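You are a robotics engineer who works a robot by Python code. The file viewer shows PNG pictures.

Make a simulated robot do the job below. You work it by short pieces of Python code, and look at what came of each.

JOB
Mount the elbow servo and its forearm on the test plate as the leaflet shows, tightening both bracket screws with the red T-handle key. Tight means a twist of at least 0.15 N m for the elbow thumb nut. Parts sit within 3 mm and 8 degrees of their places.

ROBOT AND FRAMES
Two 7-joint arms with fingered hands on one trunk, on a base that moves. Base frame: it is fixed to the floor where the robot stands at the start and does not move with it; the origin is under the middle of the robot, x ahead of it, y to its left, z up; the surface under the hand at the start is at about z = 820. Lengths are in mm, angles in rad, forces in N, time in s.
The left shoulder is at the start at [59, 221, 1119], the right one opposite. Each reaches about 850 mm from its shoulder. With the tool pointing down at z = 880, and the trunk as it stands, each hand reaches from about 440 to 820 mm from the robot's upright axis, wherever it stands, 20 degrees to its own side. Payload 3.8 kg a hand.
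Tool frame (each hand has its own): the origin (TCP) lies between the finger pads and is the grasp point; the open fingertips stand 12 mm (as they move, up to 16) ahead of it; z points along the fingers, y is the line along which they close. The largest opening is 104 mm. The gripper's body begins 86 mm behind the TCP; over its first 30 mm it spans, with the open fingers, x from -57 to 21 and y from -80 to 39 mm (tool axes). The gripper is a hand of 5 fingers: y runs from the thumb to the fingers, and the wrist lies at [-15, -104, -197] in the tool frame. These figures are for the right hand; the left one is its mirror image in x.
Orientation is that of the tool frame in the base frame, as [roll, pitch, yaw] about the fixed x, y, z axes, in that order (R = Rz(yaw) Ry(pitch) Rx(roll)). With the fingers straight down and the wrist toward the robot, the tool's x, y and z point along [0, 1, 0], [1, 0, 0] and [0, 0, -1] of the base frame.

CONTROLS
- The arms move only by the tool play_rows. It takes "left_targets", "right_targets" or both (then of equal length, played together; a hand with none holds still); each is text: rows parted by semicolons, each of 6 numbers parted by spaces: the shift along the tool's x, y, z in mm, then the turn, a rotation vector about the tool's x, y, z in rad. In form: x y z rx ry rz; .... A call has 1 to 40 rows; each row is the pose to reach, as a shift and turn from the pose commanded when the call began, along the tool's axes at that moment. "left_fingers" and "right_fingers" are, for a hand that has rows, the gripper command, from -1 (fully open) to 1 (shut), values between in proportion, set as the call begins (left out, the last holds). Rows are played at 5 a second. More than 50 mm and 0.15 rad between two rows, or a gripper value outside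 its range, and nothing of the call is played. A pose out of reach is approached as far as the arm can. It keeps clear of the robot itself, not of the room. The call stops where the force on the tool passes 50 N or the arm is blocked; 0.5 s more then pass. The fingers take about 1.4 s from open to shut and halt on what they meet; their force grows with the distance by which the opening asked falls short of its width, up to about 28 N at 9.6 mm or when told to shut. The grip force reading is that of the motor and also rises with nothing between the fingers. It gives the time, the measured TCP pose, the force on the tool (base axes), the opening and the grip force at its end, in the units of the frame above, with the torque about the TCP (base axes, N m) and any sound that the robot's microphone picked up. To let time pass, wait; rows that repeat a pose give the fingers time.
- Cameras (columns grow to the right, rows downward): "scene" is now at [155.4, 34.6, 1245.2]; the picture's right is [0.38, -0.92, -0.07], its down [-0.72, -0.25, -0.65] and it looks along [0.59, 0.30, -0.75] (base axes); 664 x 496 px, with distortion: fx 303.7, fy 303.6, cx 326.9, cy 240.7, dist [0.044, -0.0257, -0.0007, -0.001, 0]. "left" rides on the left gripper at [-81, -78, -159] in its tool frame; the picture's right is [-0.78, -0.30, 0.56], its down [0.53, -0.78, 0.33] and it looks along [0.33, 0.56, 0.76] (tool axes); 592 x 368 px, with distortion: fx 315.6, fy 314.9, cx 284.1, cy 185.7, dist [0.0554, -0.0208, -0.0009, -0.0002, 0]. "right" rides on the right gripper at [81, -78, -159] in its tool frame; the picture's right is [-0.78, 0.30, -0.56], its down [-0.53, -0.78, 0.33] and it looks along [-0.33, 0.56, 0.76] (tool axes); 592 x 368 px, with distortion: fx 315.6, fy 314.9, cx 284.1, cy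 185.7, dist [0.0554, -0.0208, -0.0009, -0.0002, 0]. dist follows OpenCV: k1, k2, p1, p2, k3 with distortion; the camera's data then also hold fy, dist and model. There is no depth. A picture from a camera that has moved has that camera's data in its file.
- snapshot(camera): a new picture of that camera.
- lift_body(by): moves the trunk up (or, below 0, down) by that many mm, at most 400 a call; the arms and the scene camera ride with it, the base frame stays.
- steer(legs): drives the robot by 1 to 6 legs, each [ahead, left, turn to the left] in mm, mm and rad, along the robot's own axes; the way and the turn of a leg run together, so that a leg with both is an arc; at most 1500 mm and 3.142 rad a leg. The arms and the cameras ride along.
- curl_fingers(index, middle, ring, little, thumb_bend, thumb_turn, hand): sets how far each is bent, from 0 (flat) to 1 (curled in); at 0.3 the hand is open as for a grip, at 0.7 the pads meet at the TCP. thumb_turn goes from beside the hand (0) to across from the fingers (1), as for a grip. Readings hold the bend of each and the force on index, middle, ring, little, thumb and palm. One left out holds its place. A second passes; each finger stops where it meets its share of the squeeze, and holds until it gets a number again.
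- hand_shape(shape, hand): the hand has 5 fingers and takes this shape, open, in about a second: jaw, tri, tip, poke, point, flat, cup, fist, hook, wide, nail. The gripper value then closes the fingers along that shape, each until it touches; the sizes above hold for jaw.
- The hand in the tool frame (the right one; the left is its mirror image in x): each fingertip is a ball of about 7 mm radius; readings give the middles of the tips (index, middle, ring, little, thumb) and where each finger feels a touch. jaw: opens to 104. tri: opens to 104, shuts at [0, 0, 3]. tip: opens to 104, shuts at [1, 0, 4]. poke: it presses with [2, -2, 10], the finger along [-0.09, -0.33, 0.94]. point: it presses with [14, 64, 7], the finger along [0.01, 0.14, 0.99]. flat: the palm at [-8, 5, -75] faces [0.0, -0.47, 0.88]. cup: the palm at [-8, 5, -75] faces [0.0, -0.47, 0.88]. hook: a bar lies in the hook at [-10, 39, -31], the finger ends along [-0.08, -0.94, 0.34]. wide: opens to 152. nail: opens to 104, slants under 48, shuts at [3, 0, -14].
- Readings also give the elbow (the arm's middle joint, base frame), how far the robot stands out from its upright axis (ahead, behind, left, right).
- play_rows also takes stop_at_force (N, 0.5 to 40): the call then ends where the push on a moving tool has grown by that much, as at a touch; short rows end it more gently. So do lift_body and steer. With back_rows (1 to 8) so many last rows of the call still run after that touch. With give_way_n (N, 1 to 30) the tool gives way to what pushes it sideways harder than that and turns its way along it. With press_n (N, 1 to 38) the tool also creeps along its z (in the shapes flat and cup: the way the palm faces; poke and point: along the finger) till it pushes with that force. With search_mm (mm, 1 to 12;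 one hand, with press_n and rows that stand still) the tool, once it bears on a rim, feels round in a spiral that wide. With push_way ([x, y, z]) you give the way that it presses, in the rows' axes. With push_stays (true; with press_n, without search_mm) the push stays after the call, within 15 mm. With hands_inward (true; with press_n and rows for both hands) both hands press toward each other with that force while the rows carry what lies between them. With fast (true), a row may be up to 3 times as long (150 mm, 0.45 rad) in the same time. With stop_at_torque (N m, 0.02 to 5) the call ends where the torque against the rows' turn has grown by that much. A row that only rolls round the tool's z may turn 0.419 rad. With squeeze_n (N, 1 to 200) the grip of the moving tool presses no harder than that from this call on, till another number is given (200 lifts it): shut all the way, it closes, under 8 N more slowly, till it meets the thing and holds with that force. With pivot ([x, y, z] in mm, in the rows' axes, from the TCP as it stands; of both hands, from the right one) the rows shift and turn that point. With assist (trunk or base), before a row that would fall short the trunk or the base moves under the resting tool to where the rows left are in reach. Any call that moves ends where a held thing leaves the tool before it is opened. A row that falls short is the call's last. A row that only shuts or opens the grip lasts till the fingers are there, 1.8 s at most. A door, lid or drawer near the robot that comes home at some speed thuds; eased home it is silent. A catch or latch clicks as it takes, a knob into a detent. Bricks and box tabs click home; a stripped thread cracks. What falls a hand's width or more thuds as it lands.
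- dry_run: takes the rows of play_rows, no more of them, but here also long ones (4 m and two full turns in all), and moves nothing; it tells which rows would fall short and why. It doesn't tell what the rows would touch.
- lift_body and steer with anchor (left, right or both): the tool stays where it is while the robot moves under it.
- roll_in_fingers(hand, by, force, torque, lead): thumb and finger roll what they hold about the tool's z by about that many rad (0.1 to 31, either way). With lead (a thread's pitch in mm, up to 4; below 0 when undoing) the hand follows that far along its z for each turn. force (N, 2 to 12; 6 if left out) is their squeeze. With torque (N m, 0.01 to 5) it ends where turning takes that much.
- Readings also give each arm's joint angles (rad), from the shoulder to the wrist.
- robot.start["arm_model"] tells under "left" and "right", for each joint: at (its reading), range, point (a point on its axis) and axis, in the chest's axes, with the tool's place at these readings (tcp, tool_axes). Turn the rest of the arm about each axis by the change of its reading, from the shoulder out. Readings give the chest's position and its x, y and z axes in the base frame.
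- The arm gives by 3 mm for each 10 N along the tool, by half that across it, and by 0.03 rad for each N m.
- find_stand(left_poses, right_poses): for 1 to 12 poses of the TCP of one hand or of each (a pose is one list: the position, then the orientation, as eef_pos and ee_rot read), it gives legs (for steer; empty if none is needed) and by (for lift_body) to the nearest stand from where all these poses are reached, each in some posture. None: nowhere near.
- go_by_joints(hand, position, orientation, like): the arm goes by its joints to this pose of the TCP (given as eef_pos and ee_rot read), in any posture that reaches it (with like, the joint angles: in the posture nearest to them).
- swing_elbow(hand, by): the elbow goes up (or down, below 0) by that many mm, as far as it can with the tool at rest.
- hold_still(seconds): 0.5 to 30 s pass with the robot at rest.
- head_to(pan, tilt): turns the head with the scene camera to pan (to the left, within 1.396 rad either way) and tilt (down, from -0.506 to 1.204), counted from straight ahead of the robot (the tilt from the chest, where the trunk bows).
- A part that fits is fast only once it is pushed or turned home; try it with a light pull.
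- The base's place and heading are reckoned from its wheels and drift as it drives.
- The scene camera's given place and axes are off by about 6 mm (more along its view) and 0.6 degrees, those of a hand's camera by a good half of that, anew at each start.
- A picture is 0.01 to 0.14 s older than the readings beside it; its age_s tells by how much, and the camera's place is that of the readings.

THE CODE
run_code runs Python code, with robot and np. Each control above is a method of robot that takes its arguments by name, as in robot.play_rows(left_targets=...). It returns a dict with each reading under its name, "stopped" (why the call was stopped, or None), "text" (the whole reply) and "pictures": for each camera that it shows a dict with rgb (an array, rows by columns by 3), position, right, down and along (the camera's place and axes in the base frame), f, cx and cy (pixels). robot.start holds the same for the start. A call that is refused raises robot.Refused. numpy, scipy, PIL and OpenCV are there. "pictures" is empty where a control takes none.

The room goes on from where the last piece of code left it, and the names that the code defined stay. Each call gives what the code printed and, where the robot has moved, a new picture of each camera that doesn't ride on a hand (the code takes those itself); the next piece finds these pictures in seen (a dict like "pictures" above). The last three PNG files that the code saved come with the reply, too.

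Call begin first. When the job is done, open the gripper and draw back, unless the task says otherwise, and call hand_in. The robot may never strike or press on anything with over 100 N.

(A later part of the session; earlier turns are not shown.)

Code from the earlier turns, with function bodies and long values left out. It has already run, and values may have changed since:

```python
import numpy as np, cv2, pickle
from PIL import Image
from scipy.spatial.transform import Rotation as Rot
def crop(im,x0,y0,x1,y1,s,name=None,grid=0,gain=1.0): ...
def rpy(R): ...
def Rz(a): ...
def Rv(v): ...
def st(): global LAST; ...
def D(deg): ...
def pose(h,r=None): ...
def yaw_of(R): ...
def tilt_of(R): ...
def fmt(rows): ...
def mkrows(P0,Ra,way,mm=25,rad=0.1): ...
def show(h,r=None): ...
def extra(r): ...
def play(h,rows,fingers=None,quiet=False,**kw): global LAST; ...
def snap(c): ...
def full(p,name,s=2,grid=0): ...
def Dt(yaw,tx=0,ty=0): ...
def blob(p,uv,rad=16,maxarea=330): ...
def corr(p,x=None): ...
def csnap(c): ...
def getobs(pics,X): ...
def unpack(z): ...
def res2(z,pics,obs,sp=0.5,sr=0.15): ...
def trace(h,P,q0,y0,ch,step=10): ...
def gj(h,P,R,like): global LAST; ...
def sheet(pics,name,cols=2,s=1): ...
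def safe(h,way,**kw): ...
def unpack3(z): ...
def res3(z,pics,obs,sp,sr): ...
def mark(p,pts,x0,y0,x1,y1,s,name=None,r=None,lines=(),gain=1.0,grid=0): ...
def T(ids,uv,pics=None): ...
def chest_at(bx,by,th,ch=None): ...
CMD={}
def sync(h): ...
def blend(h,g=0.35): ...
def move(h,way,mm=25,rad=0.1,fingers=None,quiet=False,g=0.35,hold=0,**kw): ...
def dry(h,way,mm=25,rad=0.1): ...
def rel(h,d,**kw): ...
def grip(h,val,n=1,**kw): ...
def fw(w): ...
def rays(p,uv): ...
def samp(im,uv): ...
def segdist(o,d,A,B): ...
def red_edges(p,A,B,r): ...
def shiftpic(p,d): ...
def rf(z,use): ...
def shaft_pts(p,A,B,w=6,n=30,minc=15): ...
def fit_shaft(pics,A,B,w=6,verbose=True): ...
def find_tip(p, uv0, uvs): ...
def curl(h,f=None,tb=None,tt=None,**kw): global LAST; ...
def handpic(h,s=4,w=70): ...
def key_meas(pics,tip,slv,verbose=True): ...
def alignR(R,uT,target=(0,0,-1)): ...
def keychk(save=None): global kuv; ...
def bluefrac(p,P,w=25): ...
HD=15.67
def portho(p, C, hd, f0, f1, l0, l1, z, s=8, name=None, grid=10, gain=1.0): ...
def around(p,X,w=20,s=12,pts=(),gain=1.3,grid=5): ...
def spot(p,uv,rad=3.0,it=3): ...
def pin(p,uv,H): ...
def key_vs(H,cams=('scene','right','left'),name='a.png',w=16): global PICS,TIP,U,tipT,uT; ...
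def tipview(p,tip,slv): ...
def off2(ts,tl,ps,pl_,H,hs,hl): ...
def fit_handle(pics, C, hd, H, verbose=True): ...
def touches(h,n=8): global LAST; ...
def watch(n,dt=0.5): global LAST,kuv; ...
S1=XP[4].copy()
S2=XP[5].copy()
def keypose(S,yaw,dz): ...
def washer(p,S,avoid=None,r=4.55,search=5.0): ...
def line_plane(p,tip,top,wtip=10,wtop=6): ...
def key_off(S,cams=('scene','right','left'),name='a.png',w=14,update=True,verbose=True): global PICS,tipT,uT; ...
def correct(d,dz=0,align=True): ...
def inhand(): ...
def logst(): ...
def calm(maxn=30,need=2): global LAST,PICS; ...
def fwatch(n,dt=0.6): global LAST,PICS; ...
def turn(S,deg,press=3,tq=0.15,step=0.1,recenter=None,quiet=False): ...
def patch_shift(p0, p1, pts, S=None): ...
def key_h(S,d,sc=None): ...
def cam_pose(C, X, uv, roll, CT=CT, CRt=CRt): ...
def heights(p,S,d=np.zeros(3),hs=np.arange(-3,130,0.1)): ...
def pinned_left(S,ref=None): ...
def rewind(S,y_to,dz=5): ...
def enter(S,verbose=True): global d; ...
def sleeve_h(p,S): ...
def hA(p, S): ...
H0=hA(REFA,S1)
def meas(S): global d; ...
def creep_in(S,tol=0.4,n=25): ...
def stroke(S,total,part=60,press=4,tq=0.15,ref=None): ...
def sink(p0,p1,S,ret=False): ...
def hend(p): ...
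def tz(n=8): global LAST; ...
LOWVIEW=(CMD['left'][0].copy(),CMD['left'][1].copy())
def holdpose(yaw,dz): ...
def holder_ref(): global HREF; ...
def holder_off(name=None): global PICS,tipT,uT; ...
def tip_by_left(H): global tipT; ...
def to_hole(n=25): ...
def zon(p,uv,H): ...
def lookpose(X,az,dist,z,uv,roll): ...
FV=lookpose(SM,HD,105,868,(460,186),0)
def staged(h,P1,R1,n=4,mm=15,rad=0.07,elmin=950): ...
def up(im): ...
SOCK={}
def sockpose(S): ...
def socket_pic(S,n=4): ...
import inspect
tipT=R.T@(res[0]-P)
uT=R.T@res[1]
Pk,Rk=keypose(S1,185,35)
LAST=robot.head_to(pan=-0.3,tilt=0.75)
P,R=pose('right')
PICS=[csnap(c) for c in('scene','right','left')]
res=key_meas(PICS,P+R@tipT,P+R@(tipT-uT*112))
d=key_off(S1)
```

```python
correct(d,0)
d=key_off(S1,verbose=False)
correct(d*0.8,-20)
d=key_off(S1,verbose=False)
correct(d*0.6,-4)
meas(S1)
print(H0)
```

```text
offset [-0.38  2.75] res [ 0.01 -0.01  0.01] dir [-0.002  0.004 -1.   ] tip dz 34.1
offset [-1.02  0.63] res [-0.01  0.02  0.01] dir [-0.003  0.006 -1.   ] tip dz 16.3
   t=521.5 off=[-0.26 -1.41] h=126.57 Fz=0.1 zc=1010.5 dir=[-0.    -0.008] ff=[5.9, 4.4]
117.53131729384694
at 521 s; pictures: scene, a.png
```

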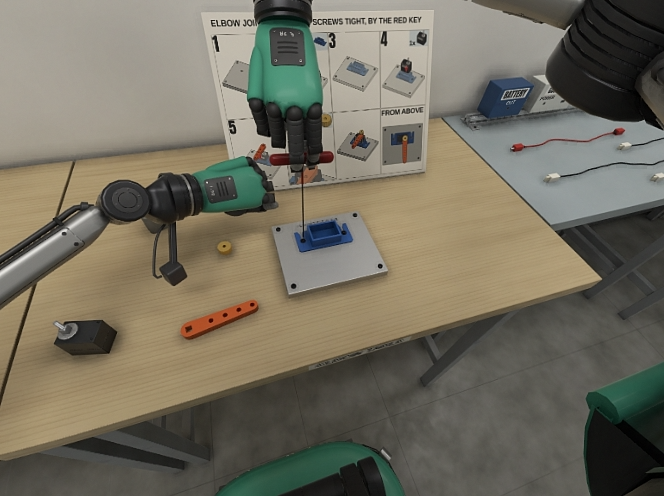

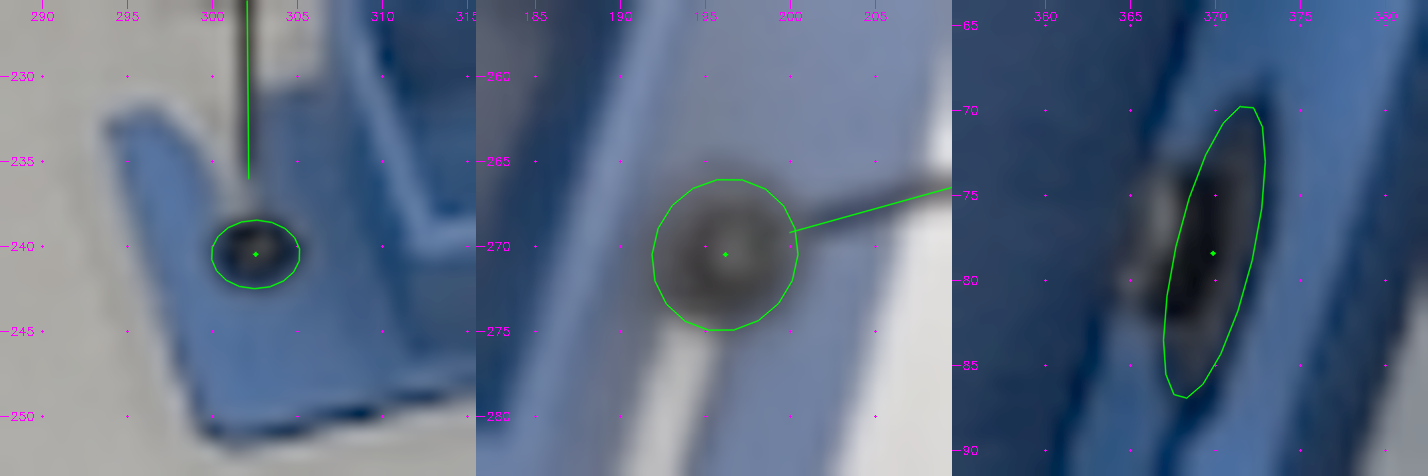

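```python
import io,contextlib
def meas2(S,pr=True):
    global d,hh
    with contextlib.redirect_stdout(io.StringIO()):
        d=key_off(S,name=None,verbose=False)
        hh=sleeve_h(PICS[2],S)
    F=np.array(LAST.get('right_mean force',LAST['right_force']))
    if pr: print(f"  t={LAST['time_s']} off={d[:2].round(2)} h={hh} F={F.round(1)} zc={CMD['right'][0][2]:.1f} z={pose('right')[0][2]:.1f} dir={(pose('right')[1]@uT)[:2].round(3)} ff={LAST['right_finger forces'][:2]}")
    return d,hh,F
def creep_to(S,tg,hmin,n=25,tol=0.45,fz=1.5):
    tg=np.r_[tg,0.]
    for i in range(n):
        st();d,h,F=meas2(S);e=d-tg
        if F[2]>fz: return True
        if np.linalg.norm(e)>tol and h>hmin+1.0: correct(e*0.55,0.0 if h<hmin+4 else -1.0,align=h>hmin+4)
        else: correct(e*(0.3 if h>hmin+1.0 else 0),-float(np.clip((h-hmin)*0.5,0.6,2.0)),align=False)
    return False
print(creep_to(S1,[-1.75,-0.5],119.3))
Image.fromarray(up(around(PICS[2],S1+[0,0,4],22,14,gain=1.8,grid=0))).save('a.png')
```

```text
t=522.0 off=[-0.87  0.37] h=127.64 F=[-0.   0.2 -0.2] zc=1010.5 z=1011.1 dir=[-0.007  0.004] ff=[6.0, 4.6]
  t=522.9 off=[-1.44  0.31] h=126.26 F=[-0.2  0.1 -0.2] zc=1009.5 z=1010.1 dir=[-0.007  0.003] ff=[6.0, 4.5]
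  t=523.9 off=[-0.53  0.35] h=124.7 F=[ 0.2  0.  -0.6] zc=1008.5 z=1008.0 dir=[0.002 0.002] ff=[6.0, 4.5]
  t=525.1 off=[-0.65 -0.99] h=123.39 F=[-0.5  0.3 -0.4] zc=1007.5 z=1008.2 dir=[ 0.006 -0.004] ff=[6.1, 4.6]
  t=525.9 off=[-2.41 -1.19] h=123.13 F=[0.2 0.4 0. ] zc=1006.5 z=1007.7 dir=[-0.009  0.004] ff=[5.9, 4.4]
  t=526.9 off=[-2.64 -1.01] h=123.56 F=[ 0.3  0.1 -0.2] zc=1006.5 z=1007.6 dir=[-0.014  0.002] ff=[6.1, 5.1]
  t=528.0 off=[-9.59  0.32] h=124.47 F=[-0.   0.2 -0.5] zc=1005.5 z=1006.8 dir=[-0.051  0.001] ff=[6.0, 4.7]
  t=529.6 off=[-7.03  0.18] h=122.39 F=[ 0.1  0.1 -0.1] zc=1004.5 z=1004.7 dir=[-0.013  0.004] ff=[6.1, 4.6]
  t=530.5 off=[-0.85 -3.34] h=120.5 F=[ 0.1  0.1 -0.1] zc=1004.5 z=1005.6 dir=[ 0.002 -0.006] ff=[6.7, 4.2]
  t=531.5 off=[-1.13 -1.76] h=120.21 F=[-0.1  0.4 -0. ] zc=1004.5 z=1005.7 dir=[ 0.009 -0.014] ff=[6.6, 4.2]
  t=532.7 off=[-1.18 -1.86] h=119.52 F=[-0.2  0.1 -0.1] zc=1003.9 z=1004.3 dir=[ 0.011 -0.016] ff=[6.4, 4.5]
  t=533.7 off=[-1.03 -1.75] h=119.26 F=[ 0.  -0.  -0.2] zc=1003.3 z=1003.8 dir=[ 0.01  -0.016] ff=[6.4, 4.5]
  t=534.5 off=[-1.05 -1.75] h=119.29 F=[-0.4  0.2 -0.5] zc=1002.7 z=1003.8 dir=[ 0.011 -0.016] ff=[6.4, 4.5]
  t=535.4 off=[-0.7  -1.75] h=118.42 F=[-0.1  0.1  0.1] zc=1002.1 z=1002.7 dir=[ 0.011 -0.016] ff=[6.4, 4.5]
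  t=536.2 off=[-0.78 -1.7 ] h=118.43 F=[-0.3  0.1  0.2] zc=1001.5 z=1002.7 dir=[ 0.011 -0.016] ff=[6.4, 4.5]
  t=537.3 off=[-0.58 -1.79] h=118.32 F=[-0.1 -0.2  2.7] zc=1000.9 z=1002.4 dir=[ 0.011 -0.015] ff=[6.4, 4.6]
True
at 537 s; pictures: scene, a.png
```

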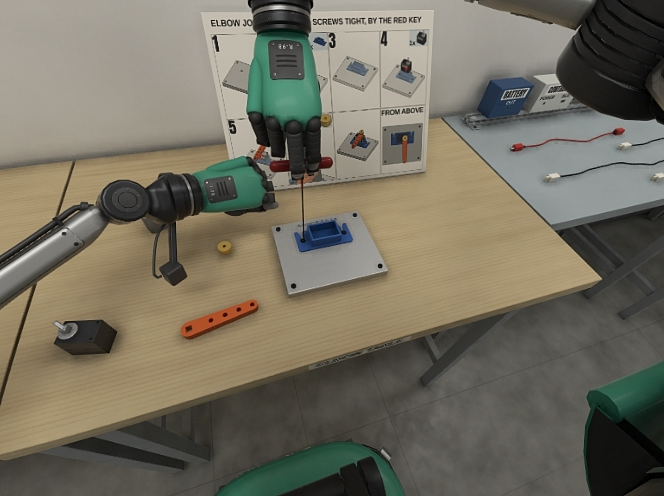

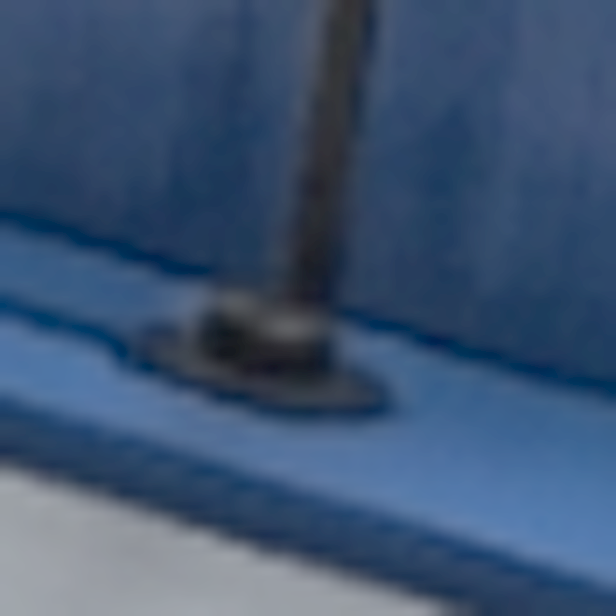

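```python
for i in range(2): st();meas2(S1)
correct(d*0,2.5,align=False)
def creep_to(S,tg,hrim,n=25,tol=0.35,fz=1.5):
    tg=np.r_[tg,0.]
    for i in range(n):
        st();d,h,F=meas2(S);e=d-tg
        if F[2]>fz: return True
        if np.linalg.norm(e)>tol and h>hrim+0.2: correct(e*0.5,0.0 if h<hrim+3 else -1.0,align=h>hrim+4)
        elif np.linalg.norm(e)>0.8 and h>hrim-0.5: correct(e*0.3,1.2,align=False)
        else: correct(e*0,-float(np.clip((h-hrim)*0.6,0.7,2.0)),align=False)
    return False
print(creep_to(S1,[0,0],118.4))
Image.fromarray(up(around(PICS[2],S1+[0,0,4],22,14,gain=1.8,grid=0))).save('a.png')
```

```text
t=537.8 off=[-0.57 -1.82] h=118.17 F=[ 0.1 -0.   3.4] zc=1000.9 z=1002.4 dir=[ 0.011 -0.015] ff=[6.4, 4.4]
  t=538.3 off=[-0.56 -1.85] h=118.3 F=[-0.4  0.1  3.2] zc=1000.9 z=1002.4 dir=[ 0.011 -0.015] ff=[6.4, 4.4]
  t=539.2 off=[-1.14 -2.02] h=118.8 F=[ 0.  -0.1 -0. ] zc=1003.4 z=1002.4 dir=[ 0.012 -0.016] ff=[6.5, 4.4]
  t=540.0 off=[-1.24 -1.97] h=118.84 F=[ 0.2 -0.1 -0.1] zc=1003.4 z=1002.3 dir=[ 0.012 -0.016] ff=[6.4, 4.5]
  t=541.0 off=[-0.12 -0.61] h=119.47 F=[ 0.1  0.1 -0.5] zc=1003.4 z=1003.8 dir=[ 0.008 -0.013] ff=[6.4, 4.5]
  t=542.0 off=[0.14 0.49] h=120.53 F=[ 0.6  0.4 -0.5] zc=1003.4 z=1004.5 dir=[ 0.008 -0.012] ff=[6.4, 4.5]
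  t=543.0 off=[ 0.35 -0.45] h=119.48 F=[ 0.1 -0.1 -0.5] zc=1003.4 z=1003.8 dir=[ 0.009 -0.013] ff=[6.4, 4.5]
  t=544.2 off=[-0.01 -0.01] h=119.5 F=[ 0.1 -0.   0.2] zc=1003.4 z=1004.2 dir=[ 0.009 -0.012] ff=[6.0, 4.5]
  t=545.4 off=[4.19 2.57] h=118.9 F=[-0.3  0.  -0.3] zc=1002.7 z=1002.5 dir=[0.042 0.006] ff=[7.0, 4.0]
  t=546.6 off=[1.94 1.78] h=119.53 F=[0.  0.2 0.4] zc=1002.7 z=1003.3 dir=[0.04  0.006] ff=[6.6, 4.2]
  t=547.7 off=[ 1.46 -0.81] h=119.19 F=[-0.4 -0.1 -0. ] zc=1002.7 z=1004.7 dir=[ 0.039 -0.01 ] ff=[5.6, 5.2]
  t=548.5 off=[ 0.8  -0.69] h=118.4 F=[-0.1  0.4  0.1] zc=1002.7 z=1004.0 dir=[ 0.041 -0.01 ] ff=[5.6, 5.1]
  t=549.7 off=[ 1.14 -0.49] h=119.68 F=[ 0.3  0.  -0.3] zc=1003.9 z=1004.6 dir=[ 0.044 -0.009] ff=[5.8, 5.0]
  t=550.6 off=[ 0.48 -0.39] h=120.36 F=[ 0.2 -0.2 -0.3] zc=1003.9 z=1004.8 dir=[ 0.045 -0.01 ] ff=[5.7, 5.0]
  t=551.4 off=[ 0.03 -0.49] h=120.49 F=[-0.1  0.2 -0.3] zc=1003.9 z=1004.8 dir=[ 0.042 -0.01 ] ff=[5.9, 4.5]
  t=552.4 off=[-1.18  0.41] h=120.24 F=[ 0.   0.1 -0.3] zc=1003.9 z=1004.4 dir=[ 0.033 -0.009] ff=[6.1, 4.3]
  t=553.2 off=[-1.19  0.41] h=120.22 F=[ 0.4 -0.2 -0.4] zc=1003.9 z=1004.4 dir=[ 0.033 -0.01 ] ff=[6.1, 4.3]
  t=554.4 off=[-0.65 -0.42] h=120.11 F=[ 0.   0.2 -0.3] zc=1003.9 z=1006.1 dir=[ 0.032 -0.009] ff=[6.1, 4.3]
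  t=555.3 off=[ 0.45 -0.11] h=119.95 F=[-0.1 -0.2 -0.5] zc=1003.9 z=1006.1 dir=[ 0.04  -0.009] ff=[6.0, 4.8]
  t=556.1 off=[ 0.59 -0.2 ] h=120.01 F=[ 0.2 -0.  -0.3] zc=1003.9 z=1006.1 dir=[ 0.04  -0.009] ff=[5.9, 4.7]
  t=557.1 off=[0.67 1.  ] h=120.13 F=[ 0.   0.  -0.2] zc=1003.9 z=1004.8 dir=[ 0.038 -0.008] ff=[5.9, 4.7]
  t=558.1 off=[ 0.04 -0.01] h=119.06 F=[-0.2 -0.  -0.1] zc=1003.9 z=1003.6 dir=[ 0.04 -0.01] ff=[5.9, 4.8]
  t=558.9 off=[ 0.11 -0.02] h=119.16 F=[-0.2 -0.   0.2] zc=1003.2 z=1003.6 dir=[ 0.04 -0.01] ff=[5.9, 4.8]
  t=559.7 off=[ 0.02 -0.01] h=119.18 F=[ 0.2 -0.  -0.3] zc=1002.5 z=1003.6 dir=[ 0.04 -0.01] ff=[6.0, 4.8]
  t=560.6 off=[-0.42  0.18] h=117.65 F=[ 0.4  0.1 -0.2] zc=1001.8 z=1001.5 dir=[ 0.043 -0.01 ] ff=[5.9, 4.8]
  t=561.5 off=[-0.34  0.45] h=117.85 F=[ 0.1 -0.  -0.4] zc=1001.1 z=1001.5 dir=[ 0.042 -0.009] ff=[6.1, 5.0]
  t=562.4 off=[-0.28  0.44] h=117.4 F=[ 0.4  0.2 -0.5] zc=1000.4 z=1001.1 dir=[ 0.04  -0.009] ff=[6.1, 4.9]
False
at 563 s; pictures: scene, a.png
```

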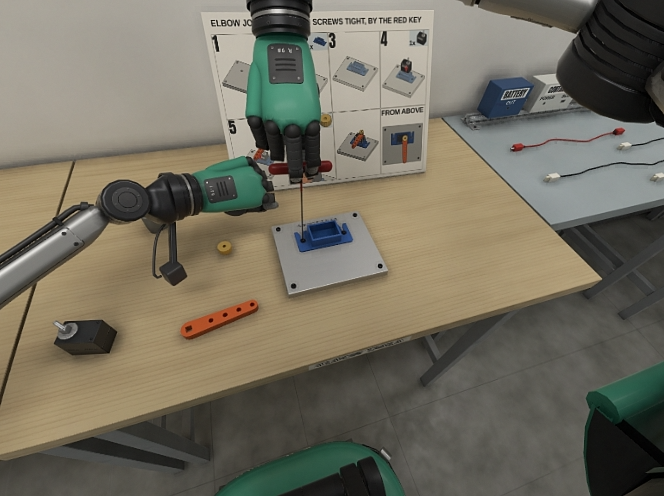

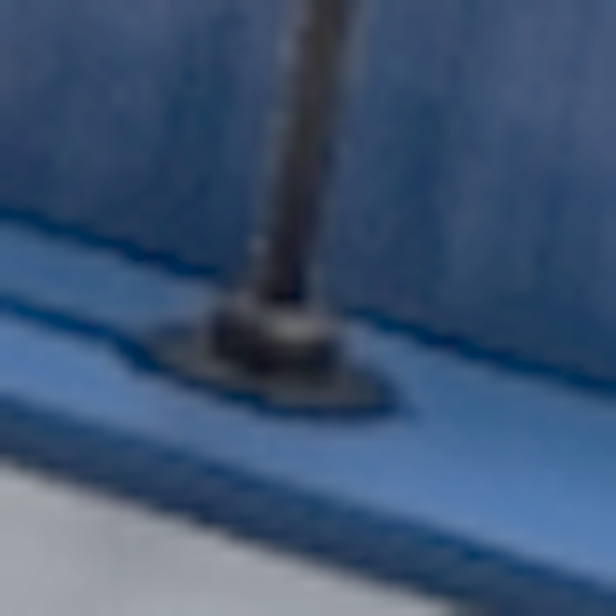

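```python
for i in range(8):
    st();d,h,F=meas2(S1)
    if F[2]>3.5: break
    correct(d*0,-0.7,align=False)
Image.fromarray(up(around(PICS[2],S1+[0,0,4],22,14,gain=1.8,grid=0))).save('a.png')
touches('right',3)
```

```text
t=563.3 off=[-0.25  0.32] h=117.3 F=[-0.4 -0.3  2. ] zc=999.7 z=1001.4 dir=[ 0.042 -0.006] ff=[6.2, 5.1]
  t=564.2 off=[-0.07  0.3 ] h=117.28 F=[-0.3 -0.4  3.8] zc=999.0 z=1001.6 dir=[ 0.043 -0.006] ff=[6.2, 4.3]
touch [[9.0, 4.9, 3.8], [-8.7, 6.3, 3.3], [nan, nan, nan], [nan, nan, nan], [0.4, -6.7, 2.9]]
tips [[9.5, 9.8, 4.3], [-9.3, 11.6, 3.1], [-24.3, -4.8, -65.0], [-37.0, -5.8, -70.9], [0.8, -11.5, 3.8]] [6.3, 4.3, 0.0, 0.1, 11.3, 0.0] 7.2
at 566 s; pictures: scene, a.png
```

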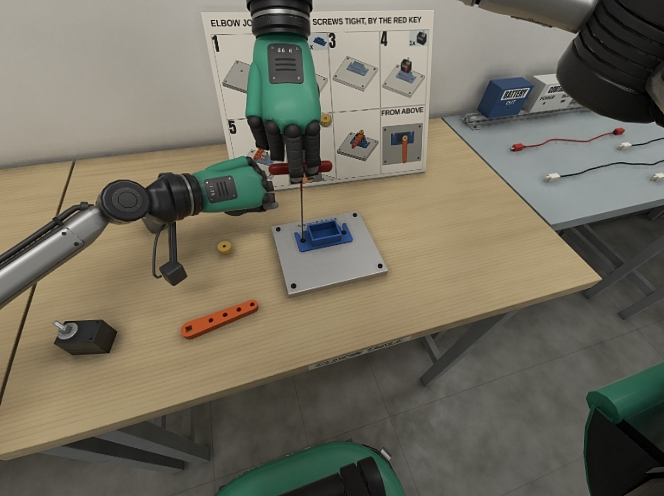

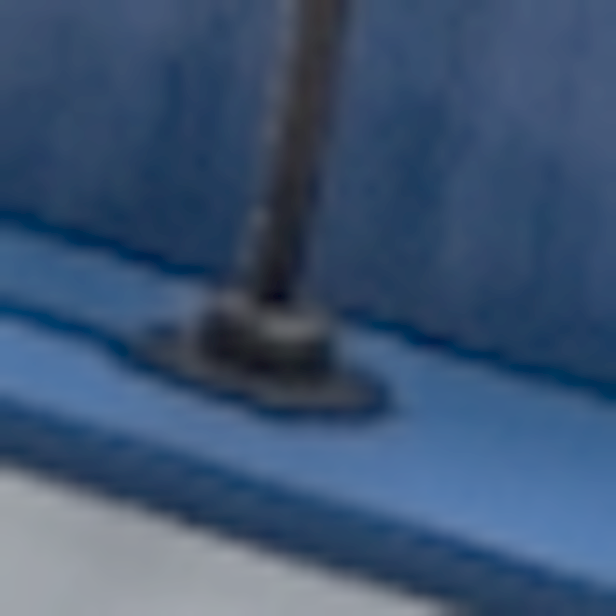

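```python
def turn2(deg,press=4,tq=0.15,step=0.1,gain=0.7,vert=0.0,hold=0,**kw):
    P0,Ra=CMD['right'];Pm,Rm=pose('right');hT=tipT-uT*160;u=Rm@uT
    c=np.r_[u[:2]*160*gain,0];H=P0+Ra@hT
    w=np.cross(Ra[:,2],[0,0,-1.])*vert
    n=max(4,int(np.ceil(abs(np.radians(deg))/step)));rows=[]
    for i in range(1,n+1):
        f=min(1,i/4);Ri=Rz(-np.radians(deg)*i/n)@Rv(w*f)@Ra;p=H+c*f-Ri@hT
        rows.append(np.r_[Ra.T@(p-P0),Rot.from_matrix(Ra.T@Ri).as_rotvec()])
    rows+=[rows[-1]]*hold
    if press: kw['press_n']=press
    if tq: kw['stop_at_torque']=tq
    r=play('right',rows,None,True,**kw)
    if press or r['stopped']:
        Pm,Rm=pose('right');CMD['right']=(Pm,Rm)
    else: CMD['right']=(p,Ri)
    show('right')
    for l in r['text'].split('\n'):
        if not l.startswith(('left_','right_','time_s','trunk travel','robot x','stands out','chest ','head pan','right joints')): print('   >',l)
    return r
print(tipT,uT,tilt_of(pose('right')[1]))
turn2(0,press=4,tq=None,vert=1.0,hold=2)
st();meas2(S1);print(tipT,uT)
REF1=PICS[2]
```

```text
[ -2.055   8.488 163.383] [-0.002  0.055  0.998] 5.633625860814966
[right] t=567.1 P=[ 482.4   20.4 1000.5] yaw=-175.0 tilt=0.1 F=[-0.2, 0.2, 4.2] T=[-0.01, -0.02, 0.01] w=7.2 ff=[6.3, 4.5, 0.0, 0.0, 11.2, 0.0] el=[399.7, -226.7, 1181.2] stop=None
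  t=567.6 off=[-0.53  0.52] h=117.71 F=[0.  0.3 3.7] zc=1000.5 z=1000.5 dir=[0.01  0.002] ff=[6.3, 4.6]
[ -2.487  -0.769 163.397] [-0.003 -0.008  1.   ]
at 568 s; pictures: scene
```

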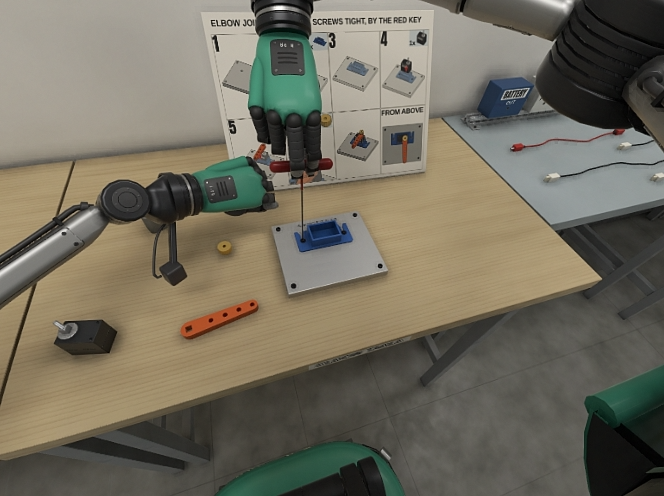

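```python
for i in range(8):
    with contextlib.redirect_stdout(io.StringIO()): turn2(10,press=5,tq=0.15,step=0.05,gain=0.5)
    T0=LAST['right_wrist_torque'];s0=LAST['stopped']
    st();print(round(yaw_of(pose('right')[1])),T0,s0,end='');meas2(S1)
    if np.linalg.norm(d)>1.5: break
Image.fromarray(up(around(PICS[2],S1+[0,0,4],22,14,gain=1.8,grid=0))).save('a.png')
touches('right',3)
```

```text
175 [0.01, -0.03, -0.03] None  t=569.3 off=[-0.27  0.35] h=117.33 F=[-0.3  0.2  4.7] zc=1000.3 z=1000.4 dir=[ 0.01  -0.006] ff=[6.0, 5.2]
165 [0.01, 0.0, 0.03] None  t=571.0 off=[-0.31  0.39] h=117.24 F=[-0.1 -0.3  5.4] zc=1000.2 z=1000.2 dir=[ 0.005 -0.002] ff=[6.1, 5.0]
155 [-0.02, -0.02, 0.03] None  t=572.8 off=[-0.24  0.69] h=117.44 F=[-0.2  0.1  4. ] zc=1000.2 z=1000.3 dir=[0.003 0.005] ff=[6.2, 4.6]
145 [0.0, 0.01, -0.04] None  t=574.6 off=[-0.3   0.59] h=117.59 F=[ 0.  -0.2  5.1] zc=999.9 z=1000.0 dir=[ 0.004 -0.   ] ff=[6.3, 4.4]
135 [-0.03, 0.0, 0.02] None  t=576.2 off=[-0.05  0.53] h=117.33 F=[-0.6  0.4  5.3] zc=1002.2 z=1002.2 dir=[ 0.003 -0.006] ff=[5.7, 5.1]
125 [-0.01, -0.01, 0.01] None  t=577.9 off=[-0.09  0.54] h=117.4 F=[0.  0.1 5. ] zc=1002.2 z=1002.2 dir=[ 0.001 -0.004] ff=[6.0, 4.8]
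115 [0.01, 0.0, 0.04] None  t=579.5 off=[-0.06  0.58] h=117.52 F=[-0.  -0.2  3.1] zc=1001.3 z=1001.3 dir=[-0.     0.004] ff=[6.0, 4.8]
105 [0.03, -0.01, 0.01] None  t=581.2 off=[-0.    0.33] h=117.17 F=[ 0.  -0.4  5. ] zc=1000.2 z=1000.2 dir=[0.001 0.001] ff=[6.0, 4.7]
touch [[8.9, 5.2, 2.8], [-9.0, 6.1, 3.5], [nan, nan, nan], [nan, nan, nan], [1.3, -7.0, 2.0]]
tips [[8.9, 9.0, 3.7], [-9.1, 11.3, 3.0], [-24.3, -4.8, -65.0], [-37.0, -5.8, -70.9], [0.4, -11.6, 3.6]] [6.1, 4.5, 0.1, 0.0, 10.3, 0.1] 7.3
at 583 s; pictures: scene, a.png
```

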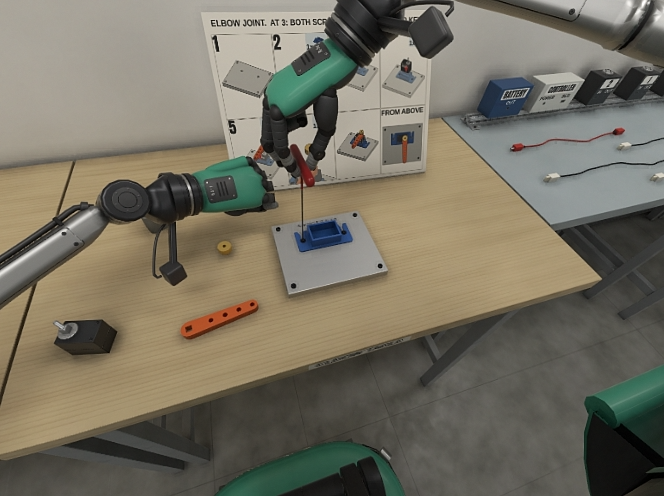

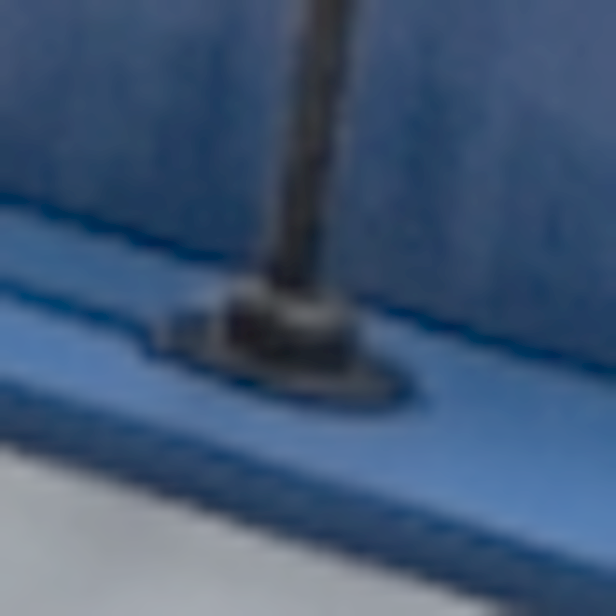

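```python
turn2(12,press=5,tq=0.15,step=0.05,gain=0.5)
st();meas2(S1)
sink(REF1,PICS[2],S1)
r=rel('right',[0,0,12],mm=4,hold=1,quiet=True)
st();meas2(S1)
print(type(SOCK), SOCK.keys() if isinstance(SOCK,dict) else len(SOCK))
SP=sockpose(S1);print(SP)
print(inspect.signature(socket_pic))
```

```text
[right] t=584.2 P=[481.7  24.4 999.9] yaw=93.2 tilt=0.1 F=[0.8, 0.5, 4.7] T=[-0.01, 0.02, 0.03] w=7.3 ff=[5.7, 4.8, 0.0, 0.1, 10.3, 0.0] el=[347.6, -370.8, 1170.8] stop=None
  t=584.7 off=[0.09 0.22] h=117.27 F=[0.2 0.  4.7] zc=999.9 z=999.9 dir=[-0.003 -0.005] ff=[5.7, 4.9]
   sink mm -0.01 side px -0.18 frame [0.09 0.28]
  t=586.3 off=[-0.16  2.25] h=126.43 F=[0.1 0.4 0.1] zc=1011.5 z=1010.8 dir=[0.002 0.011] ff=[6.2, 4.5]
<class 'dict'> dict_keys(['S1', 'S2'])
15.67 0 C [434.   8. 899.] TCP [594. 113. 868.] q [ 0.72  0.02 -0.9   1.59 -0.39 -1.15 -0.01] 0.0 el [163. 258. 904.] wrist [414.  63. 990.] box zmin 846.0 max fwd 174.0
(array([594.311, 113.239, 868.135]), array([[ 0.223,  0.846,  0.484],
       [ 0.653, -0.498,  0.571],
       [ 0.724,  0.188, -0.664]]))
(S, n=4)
at 586 s; pictures: scene
```

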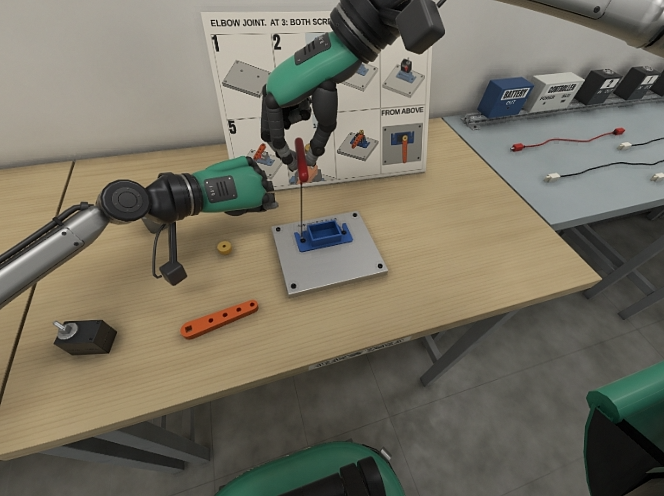

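```python
r=rel('right',[0,0,50],mm=12,quiet=True)
r=safe('right',[(CMD['right'][0]+[10,-150,10],None)],mm=15)
P1,R1=LOWVIEW
r=safe('left',[(P1+[0,10,35],R1)],mm=12)
staged('left',SP[0]+[0,0,25],SP[1],n=4,elmin=890)
staged('left',SP[0],SP[1],n=1,elmin=880)
pS=socket_pic(S1)
print(type(SOCK['S1']))
def sockview(p,S):
    c,n=washer(p,S);q=pin(p,c,S)
    return portho(q,S,HD,-6,6,-6,6,S[2]+3.0,40,grid=0,gain=1.8)
sheet([sockview(SOCK['S1'],S1),sockview(pS,S1),sockview(SOCK['S2'],S2)],'a.png',3)
full(pS,'b.png')
```

```text
[right] t=590.4 P=[ 493.7 -126.8 1070.6] yaw=93.2 tilt=0.1 F=[0.6, 0.6, 0.1] T=[-0.03, -0.02, 0.02] w=7.4 ff=[6.1, 4.8, 0.0, 0.0, 10.7, 0.0] el=[281.3, -437.5, 1165.9] stop=None
   > right_touch: [[9.2, 5.2, 3.0], [-8.5, 6.1, 2.7], -, -, [1.0, -6.7, 1.0]]
   > right joints allow a turn about the tool's z of: [3.665, -2.269]
[left] t=591.5 P=[562.  102.2 904. ] yaw=-90.6 tilt=50.0 F=[0.1, 0.0, 0.3] T=[0.02, -0.02, 0.02] w=0.1 ff=[0.0, 0.1, 0.0, 0.0, 0.0, 0.0] el=[146.4, 420.9, 991.8] stop=None
   > right_touch: [[8.8, 4.6, 2.7], [-9.8, 6.6, 3.5], -, -, [1.1, -7.7, 1.7]]
   > left joints allow a turn about the tool's z of: [4.189, -1.222]
   [569.6, 104.6, 901.9] el [147.5, 413.5, 977.2] [0.979, 0.576, -1.077, 1.787, 0.824, -0.504, -0.646] None
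   [578.0, 108.8, 898.8] el [145.0, 369.0, 936.2] [0.826, 0.407, -0.937, 1.824, 0.305, -0.777, -0.326] None
   [586.9, 109.4, 896.2] el [156.0, 315.9, 917.7] [0.78, 0.223, -0.918, 1.766, -0.052, -1.018, -0.138] None
   [593.6, 112.2, 893.9] el [177.0, 269.6, 918.2] [0.796, 0.051, -0.932, 1.621, -0.321, -1.225, 0.012] None
   [594.7, 112.4, 866.8] el [166.9, 268.1, 913.7] [0.766, 0.054, -0.951, 1.58, -0.36, -1.171, 0.051] None
<class 'dict'>
at 600 s; pictures: scene, a.png, b.png
```

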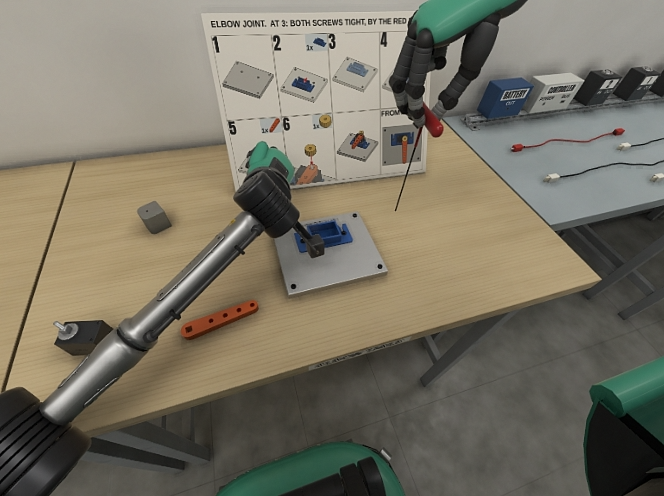

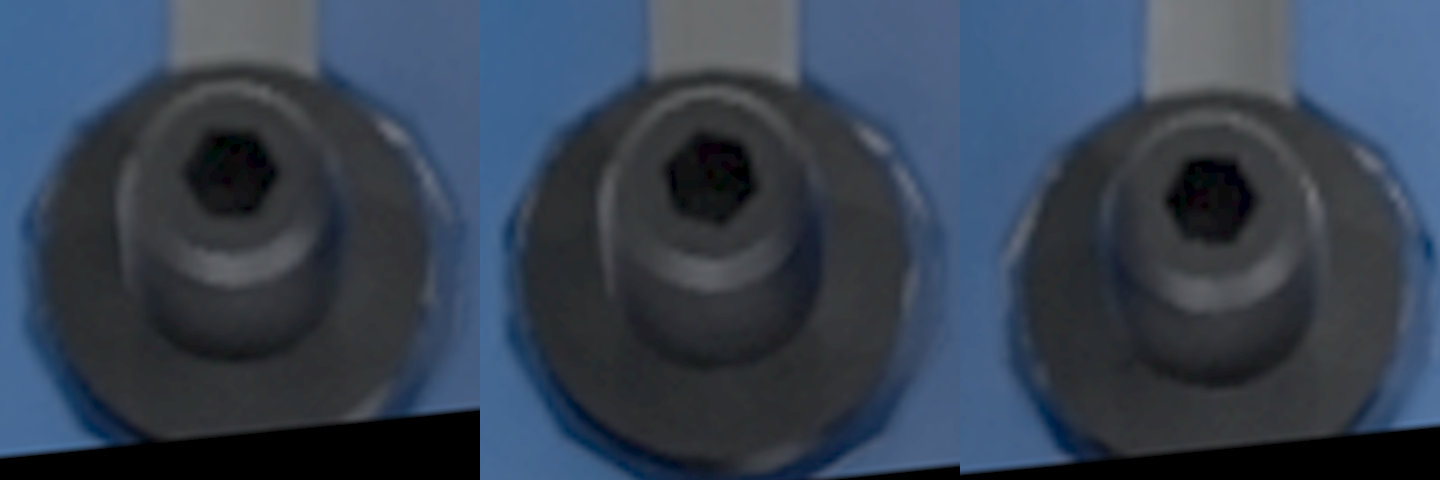

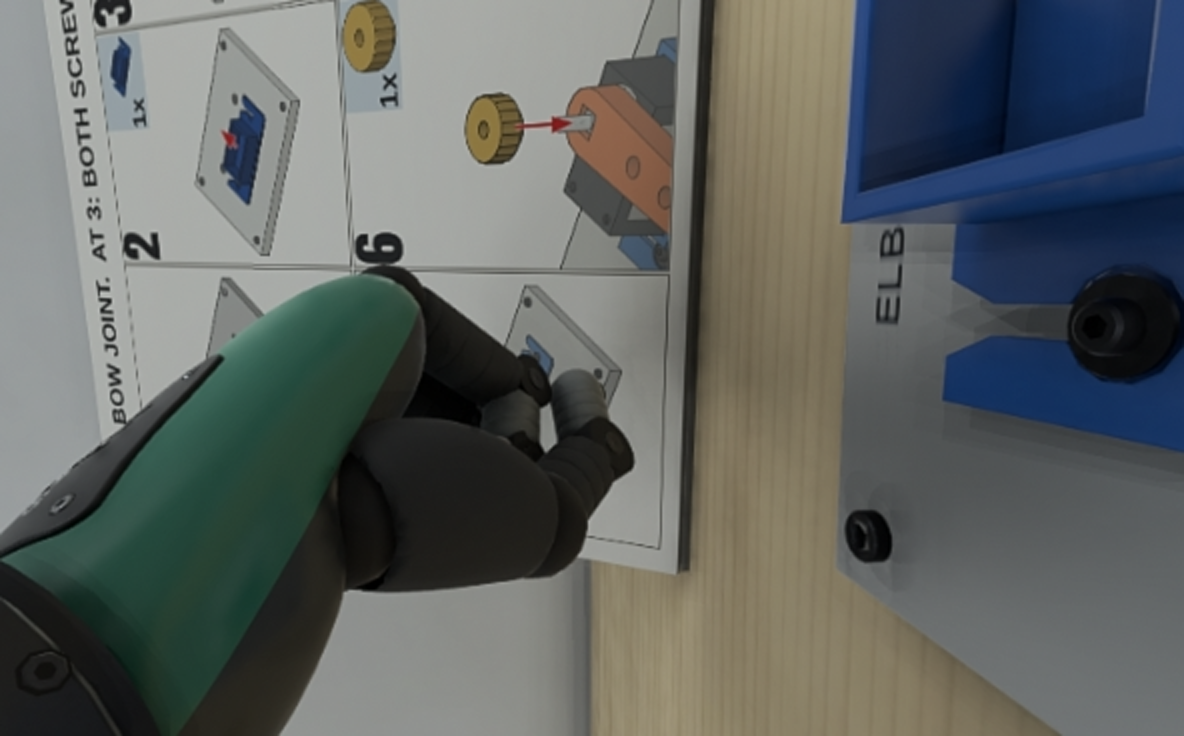

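```python
SOCK['S1b']=pS
staged('left',SP[0]+[0,0,25],SP[1],n=1,elmin=880)
staged('left',LOWVIEW[0]+[0,10,35],LOWVIEW[1],n=4,elmin=890)
staged('left',*LOWVIEW,n=1,elmin=900)
P,R=pose('right');PICS=[csnap(c) for c in('scene','right')]
res=key_meas(PICS,P+R@tipT,P+R@(tipT-uT*112));print(R.T@(res[0]-P),R.T@res[1],tipT,uT)
sync('right')
Pk,Rk=keypose(S1,130,60);r=safe('right',[(Pk,Rk)],mm=15,rad=0.08)
Pk,Rk=keypose(S1,190,30);r=safe('right',[(Pk,Rk)],mm=15,rad=0.08)
d=key_off(S1)
```

```text
[593.6, 112.7, 893.0] el [178.5, 268.8, 916.6] [0.791, 0.051, -0.929, 1.625, -0.325, -1.223, 0.005] None
   [586.7, 112.3, 895.6] el [155.0, 316.6, 916.6] [0.766, 0.22, -0.906, 1.77, -0.061, -1.011, -0.154] None
   [578.0, 107.6, 898.7] el [143.3, 365.5, 930.1] [0.812, 0.393, -0.922, 1.82, 0.307, -0.778, -0.351] None
   [570.5, 104.8, 902.1] el [147.5, 413.8, 974.8] [0.96, 0.565, -1.051, 1.789, 0.82, -0.518, -0.663] None
   [563.5, 101.7, 905.7] el [155.2, 433.2, 1014.5] [1.136, 0.649, -1.218, 1.679, 1.742, -0.412, -1.464] None
   [561.8, 92.3, 870.3] el [153.9, 423.1, 991.2] [1.059, 0.606, -1.211, 1.63, 1.745, -0.384, -1.55] None
tip [ 492.405 -126.066  907.647] [0.25, 0.25] dir [-0.009  0.008 -1.   ] [array([394.2, 209.4]), array([198. , 273.3])]
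[  0.938   0.865 162.954] [0.006 0.01  1.   ] [ -1.72    1.933 163.363] [-0.004  0.013  1.   ]
[right] t=611.0 P=[ 482.7   22.  1059.3] yaw=129.8 tilt=1.0 F=[-0.6, 0.0, 0.1] T=[0.0, -0.02, -0.03] w=7.2 ff=[7.0, 4.0, 0.0, 0.0, 10.6, 0.0] el=[375.9, -311.6, 1187.5] stop=None
   > right_touch: [[9.1, 4.1, 3.3], [-9.1, 5.6, 3.5], -, -, [0.4, -7.5, 3.0]]
   > right joints allow a turn about the tool's z of: [4.363, -1.745]
[right] t=614.2 P=[ 482.9   19.5 1031.5] yaw=-170.5 tilt=0.7 F=[-0.2, 0.8, 0.4] T=[-0.01, 0.03, 0.0] w=6.7 ff=[6.7, 4.4, 0.0, 0.0, 10.8, 0.0] el=[396.9, -222.9, 1200.7] stop=None
   > right_touch: [[9.2, 5.0, 3.1], [-9.5, 6.1, 2.8], -, -, [0.3, -7.5, 2.0]]
   > right joints allow a turn about the tool's z of: [5.411, -0.873]
   scene: n=[-0.04  1.  ] off=-3.68 pts=55 e=0.08 nw=26
   right: n=[-0.62 -0.79] off=1.94 pts=48 e=0.03 nw=27
   left: n=[0.86 0.51] off=-0.60 pts=49 e=0.03 nw=33
offset [ 1.44 -3.6 ] res [0.01 0.01 0.01] dir [ 0.008 -0.014 -1.   ] tip dz 31.6
at 614 s; pictures: scene, a.png
```

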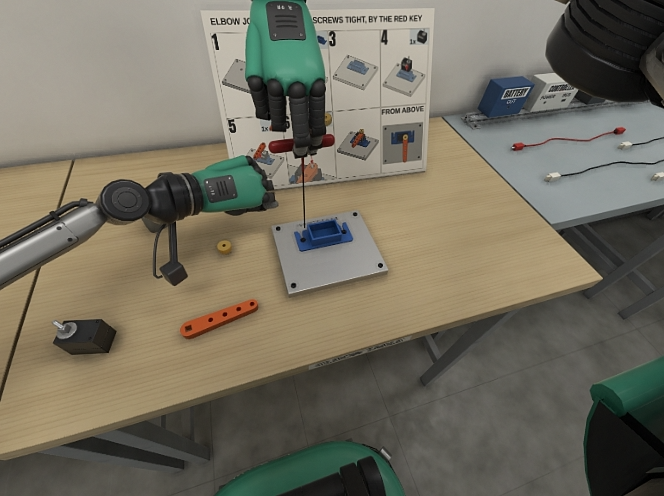

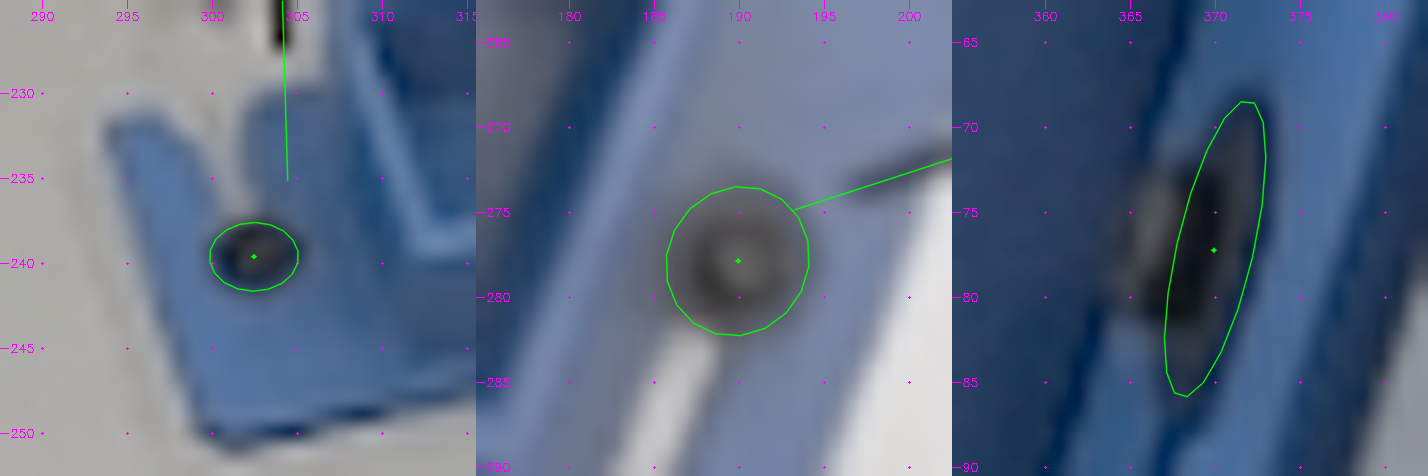

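```python
def insert(S,hrim,n=45,tol=0.45,pr=True,bias=np.array([-0.15,0.3,0])):
    for i in range(n):
        st();d,h,F=meas2(S,pr);e=d-bias;ne=np.linalg.norm(e)
        if h is None: h=hrim+20
        if F[2]>1.5:
            if ne<0.8: return i
            correct(e*0.3,2.5,align=False);continue
        if h>hrim+6: correct(e*0.7,-min(12,h-hrim-4),align=True)
        elif ne>tol and h>hrim+0.2: correct(e*0.5,0.0 if h<hrim+3 else -1.0,align=False)
        elif ne>0.9 and h>hrim-0.5: correct(e*0.3,1.2,align=False)
        else: correct(e*0,-float(np.clip((h-hrim)*0.7,1.0,2.0)),align=False)
    return None
correct(d*0.8,-15)
print(insert(S1,118.3))
```

```text
t=616.1 off=[-0.43 -0.04] h=131.36 F=[-0.2 -0.  -0.2] zc=1015.5 z=1014.6 dir=[-0.005 -0.   ] ff=[6.6, 4.4]
  t=617.9 off=[-0.29  0.3 ] h=121.19 F=[ 0.  -0.2  0. ] zc=1006.4 z=1004.6 dir=[-0.001 -0.004] ff=[6.8, 4.4]
  t=618.8 off=[-0.15  0.48] h=119.9 F=[-0.1 -0.2 -0.1] zc=1004.4 z=1003.3 dir=[-0.001 -0.005] ff=[6.8, 4.4]
  t=619.8 off=[0.33 2.13] h=119.27 F=[ 0.1 -0.1  0.9] zc=1003.3 z=1001.6 dir=[-0.002  0.009] ff=[6.6, 4.1]
  t=620.8 off=[0.29 2.11] h=119.07 F=[0.1 0.4 0.6] zc=1003.3 z=1001.7 dir=[0.003 0.01 ] ff=[6.8, 4.5]
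  t=621.8 off=[-0.88  2.02] h=119.84 F=[-0.2 -0.6 -0.3] zc=1003.3 z=1002.0 dir=[-0.005  0.016] ff=[6.6, 4.6]
  t=622.8 off=[0.22 0.83] h=118.63 F=[ 0.1 -0.2  0.3] zc=1003.3 z=1002.1 dir=[-0.     0.015] ff=[5.8, 5.3]
  t=623.6 off=[0.22 0.86] h=118.65 F=[0.2 0.1 0.4] zc=1003.3 z=1002.1 dir=[-0.     0.015] ff=[5.8, 5.2]
  t=624.6 off=[-0.4   0.63] h=119.56 F=[-0.1  0.4 -0.5] zc=1003.3 z=1002.9 dir=[-0.001  0.013] ff=[5.8, 5.2]
  t=625.5 off=[-0.13  0.78] h=117.85 F=[-0.1  0.6 -0.6] zc=1002.3 z=1000.9 dir=[0.001 0.012] ff=[5.8, 5.3]
  t=626.5 off=[-0.09  0.67] h=117.21 F=[ 0.1 -0.3 -0.2] zc=1001.3 z=1000.4 dir=[-0.     0.011] ff=[5.8, 5.3]
  t=627.6 off=[-0.24  0.64] h=117.16 F=[-0.2  0.3  2.4] zc=1000.3 z=999.8 dir=[-0.005  0.02 ] ff=[6.0, 5.1]
11
at 628 s; pictures: scene
```

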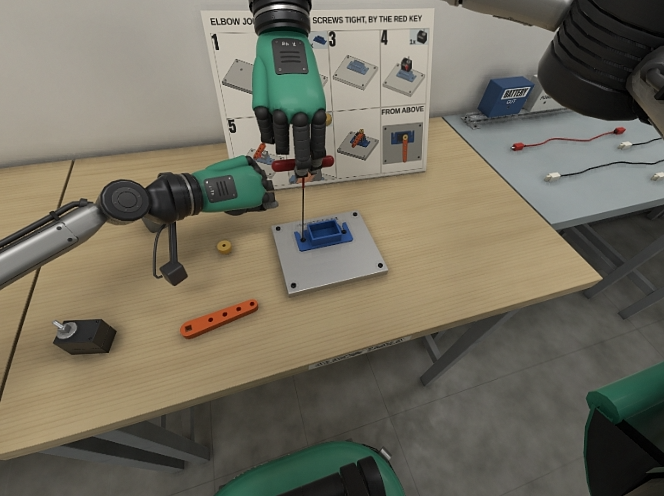

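```python
def stroke2(S,total,part=60,press=5,tq=0.15,step=0.1,ref=None):
    done=0;first=True
    while done<total-1:
        a=min(part,total-done);y0=yaw_of(pose('right')[1])
        with contextlib.redirect_stdout(io.StringIO()): r=turn2(a,press=press,tq=tq,step=step,gain=0.6,vert=1.0)
        a=(y0-yaw_of(pose('right')[1])+30)%360-30;done+=a
        T0=r['right_wrist_torque'];s0=r['stopped']
        for l in r['text'].split('\n'):
            if 'sound' in l or 'heard' in l or 'click' in l: print('   >',l)
        st();print(round(yaw_of(pose('right')[1])),T0[2],LAST['right_wrist_torque'][2],s0,end='');meas2(S)
        if s0 or np.linalg.norm(d)>1.6 or a<5: break
    if ref is not None: sink(ref,PICS[2],S)
    return done,s0
print(stroke2(S1,245,ref=REF1))
touches('right',3)
```

```text
130 0.0 0.02 None  t=630.7 off=[0.11 0.28] h=117.13 F=[-0.1  0.1  5.2] zc=1000.7 z=1000.8 dir=[ 0.001 -0.008] ff=[5.8, 5.3]
70 -0.02 0.0 None  t=633.8 off=[0.16 0.42] h=117.25 F=[ 0.2 -0.3  4.1] zc=999.0 z=999.0 dir=[-0.002  0.002] ff=[5.8, 5.1]
10 0.04 0.04 None  t=636.9 off=[-0.05  0.32] h=117.38 F=[-0.1 -0.4  4.7] zc=998.9 z=998.9 dir=[-0.005  0.004] ff=[5.8, 5.0]
-50 0.01 0.04 None  t=640.1 off=[-0.11 -0.2 ] h=117.24 F=[ 0.1 -0.1  5. ] zc=998.0 z=998.0 dir=[-0.007 -0.012] ff=[5.6, 5.1]
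-55 0.03 0.04 None  t=641.7 off=[-0.12  0.04] h=117.3 F=[0.1 0.5 5.1] zc=998.9 z=999.0 dir=[ 0.001 -0.005] ff=[5.7, 4.9]
   sink mm -4.28 side px 2.94 frame [ 0.12 -1.4 ]
(np.float64(245.12114294645772), None)
touch [[9.0, 4.2, 3.5], [-9.1, 5.9, 2.8], [nan, nan, nan], [nan, nan, nan], [1.5, -7.0, 1.7]]
tips [[8.5, 9.8, 3.7], [-8.5, 9.9, 2.9], [-24.3, -4.8, -65.0], [-37.0, -5.8, -70.9], [0.7, -13.1, 2.7]] [5.9, 4.8, 0.0, 0.0, 10.4, 0.0] 6.1
at 643 s; pictures: scene
```

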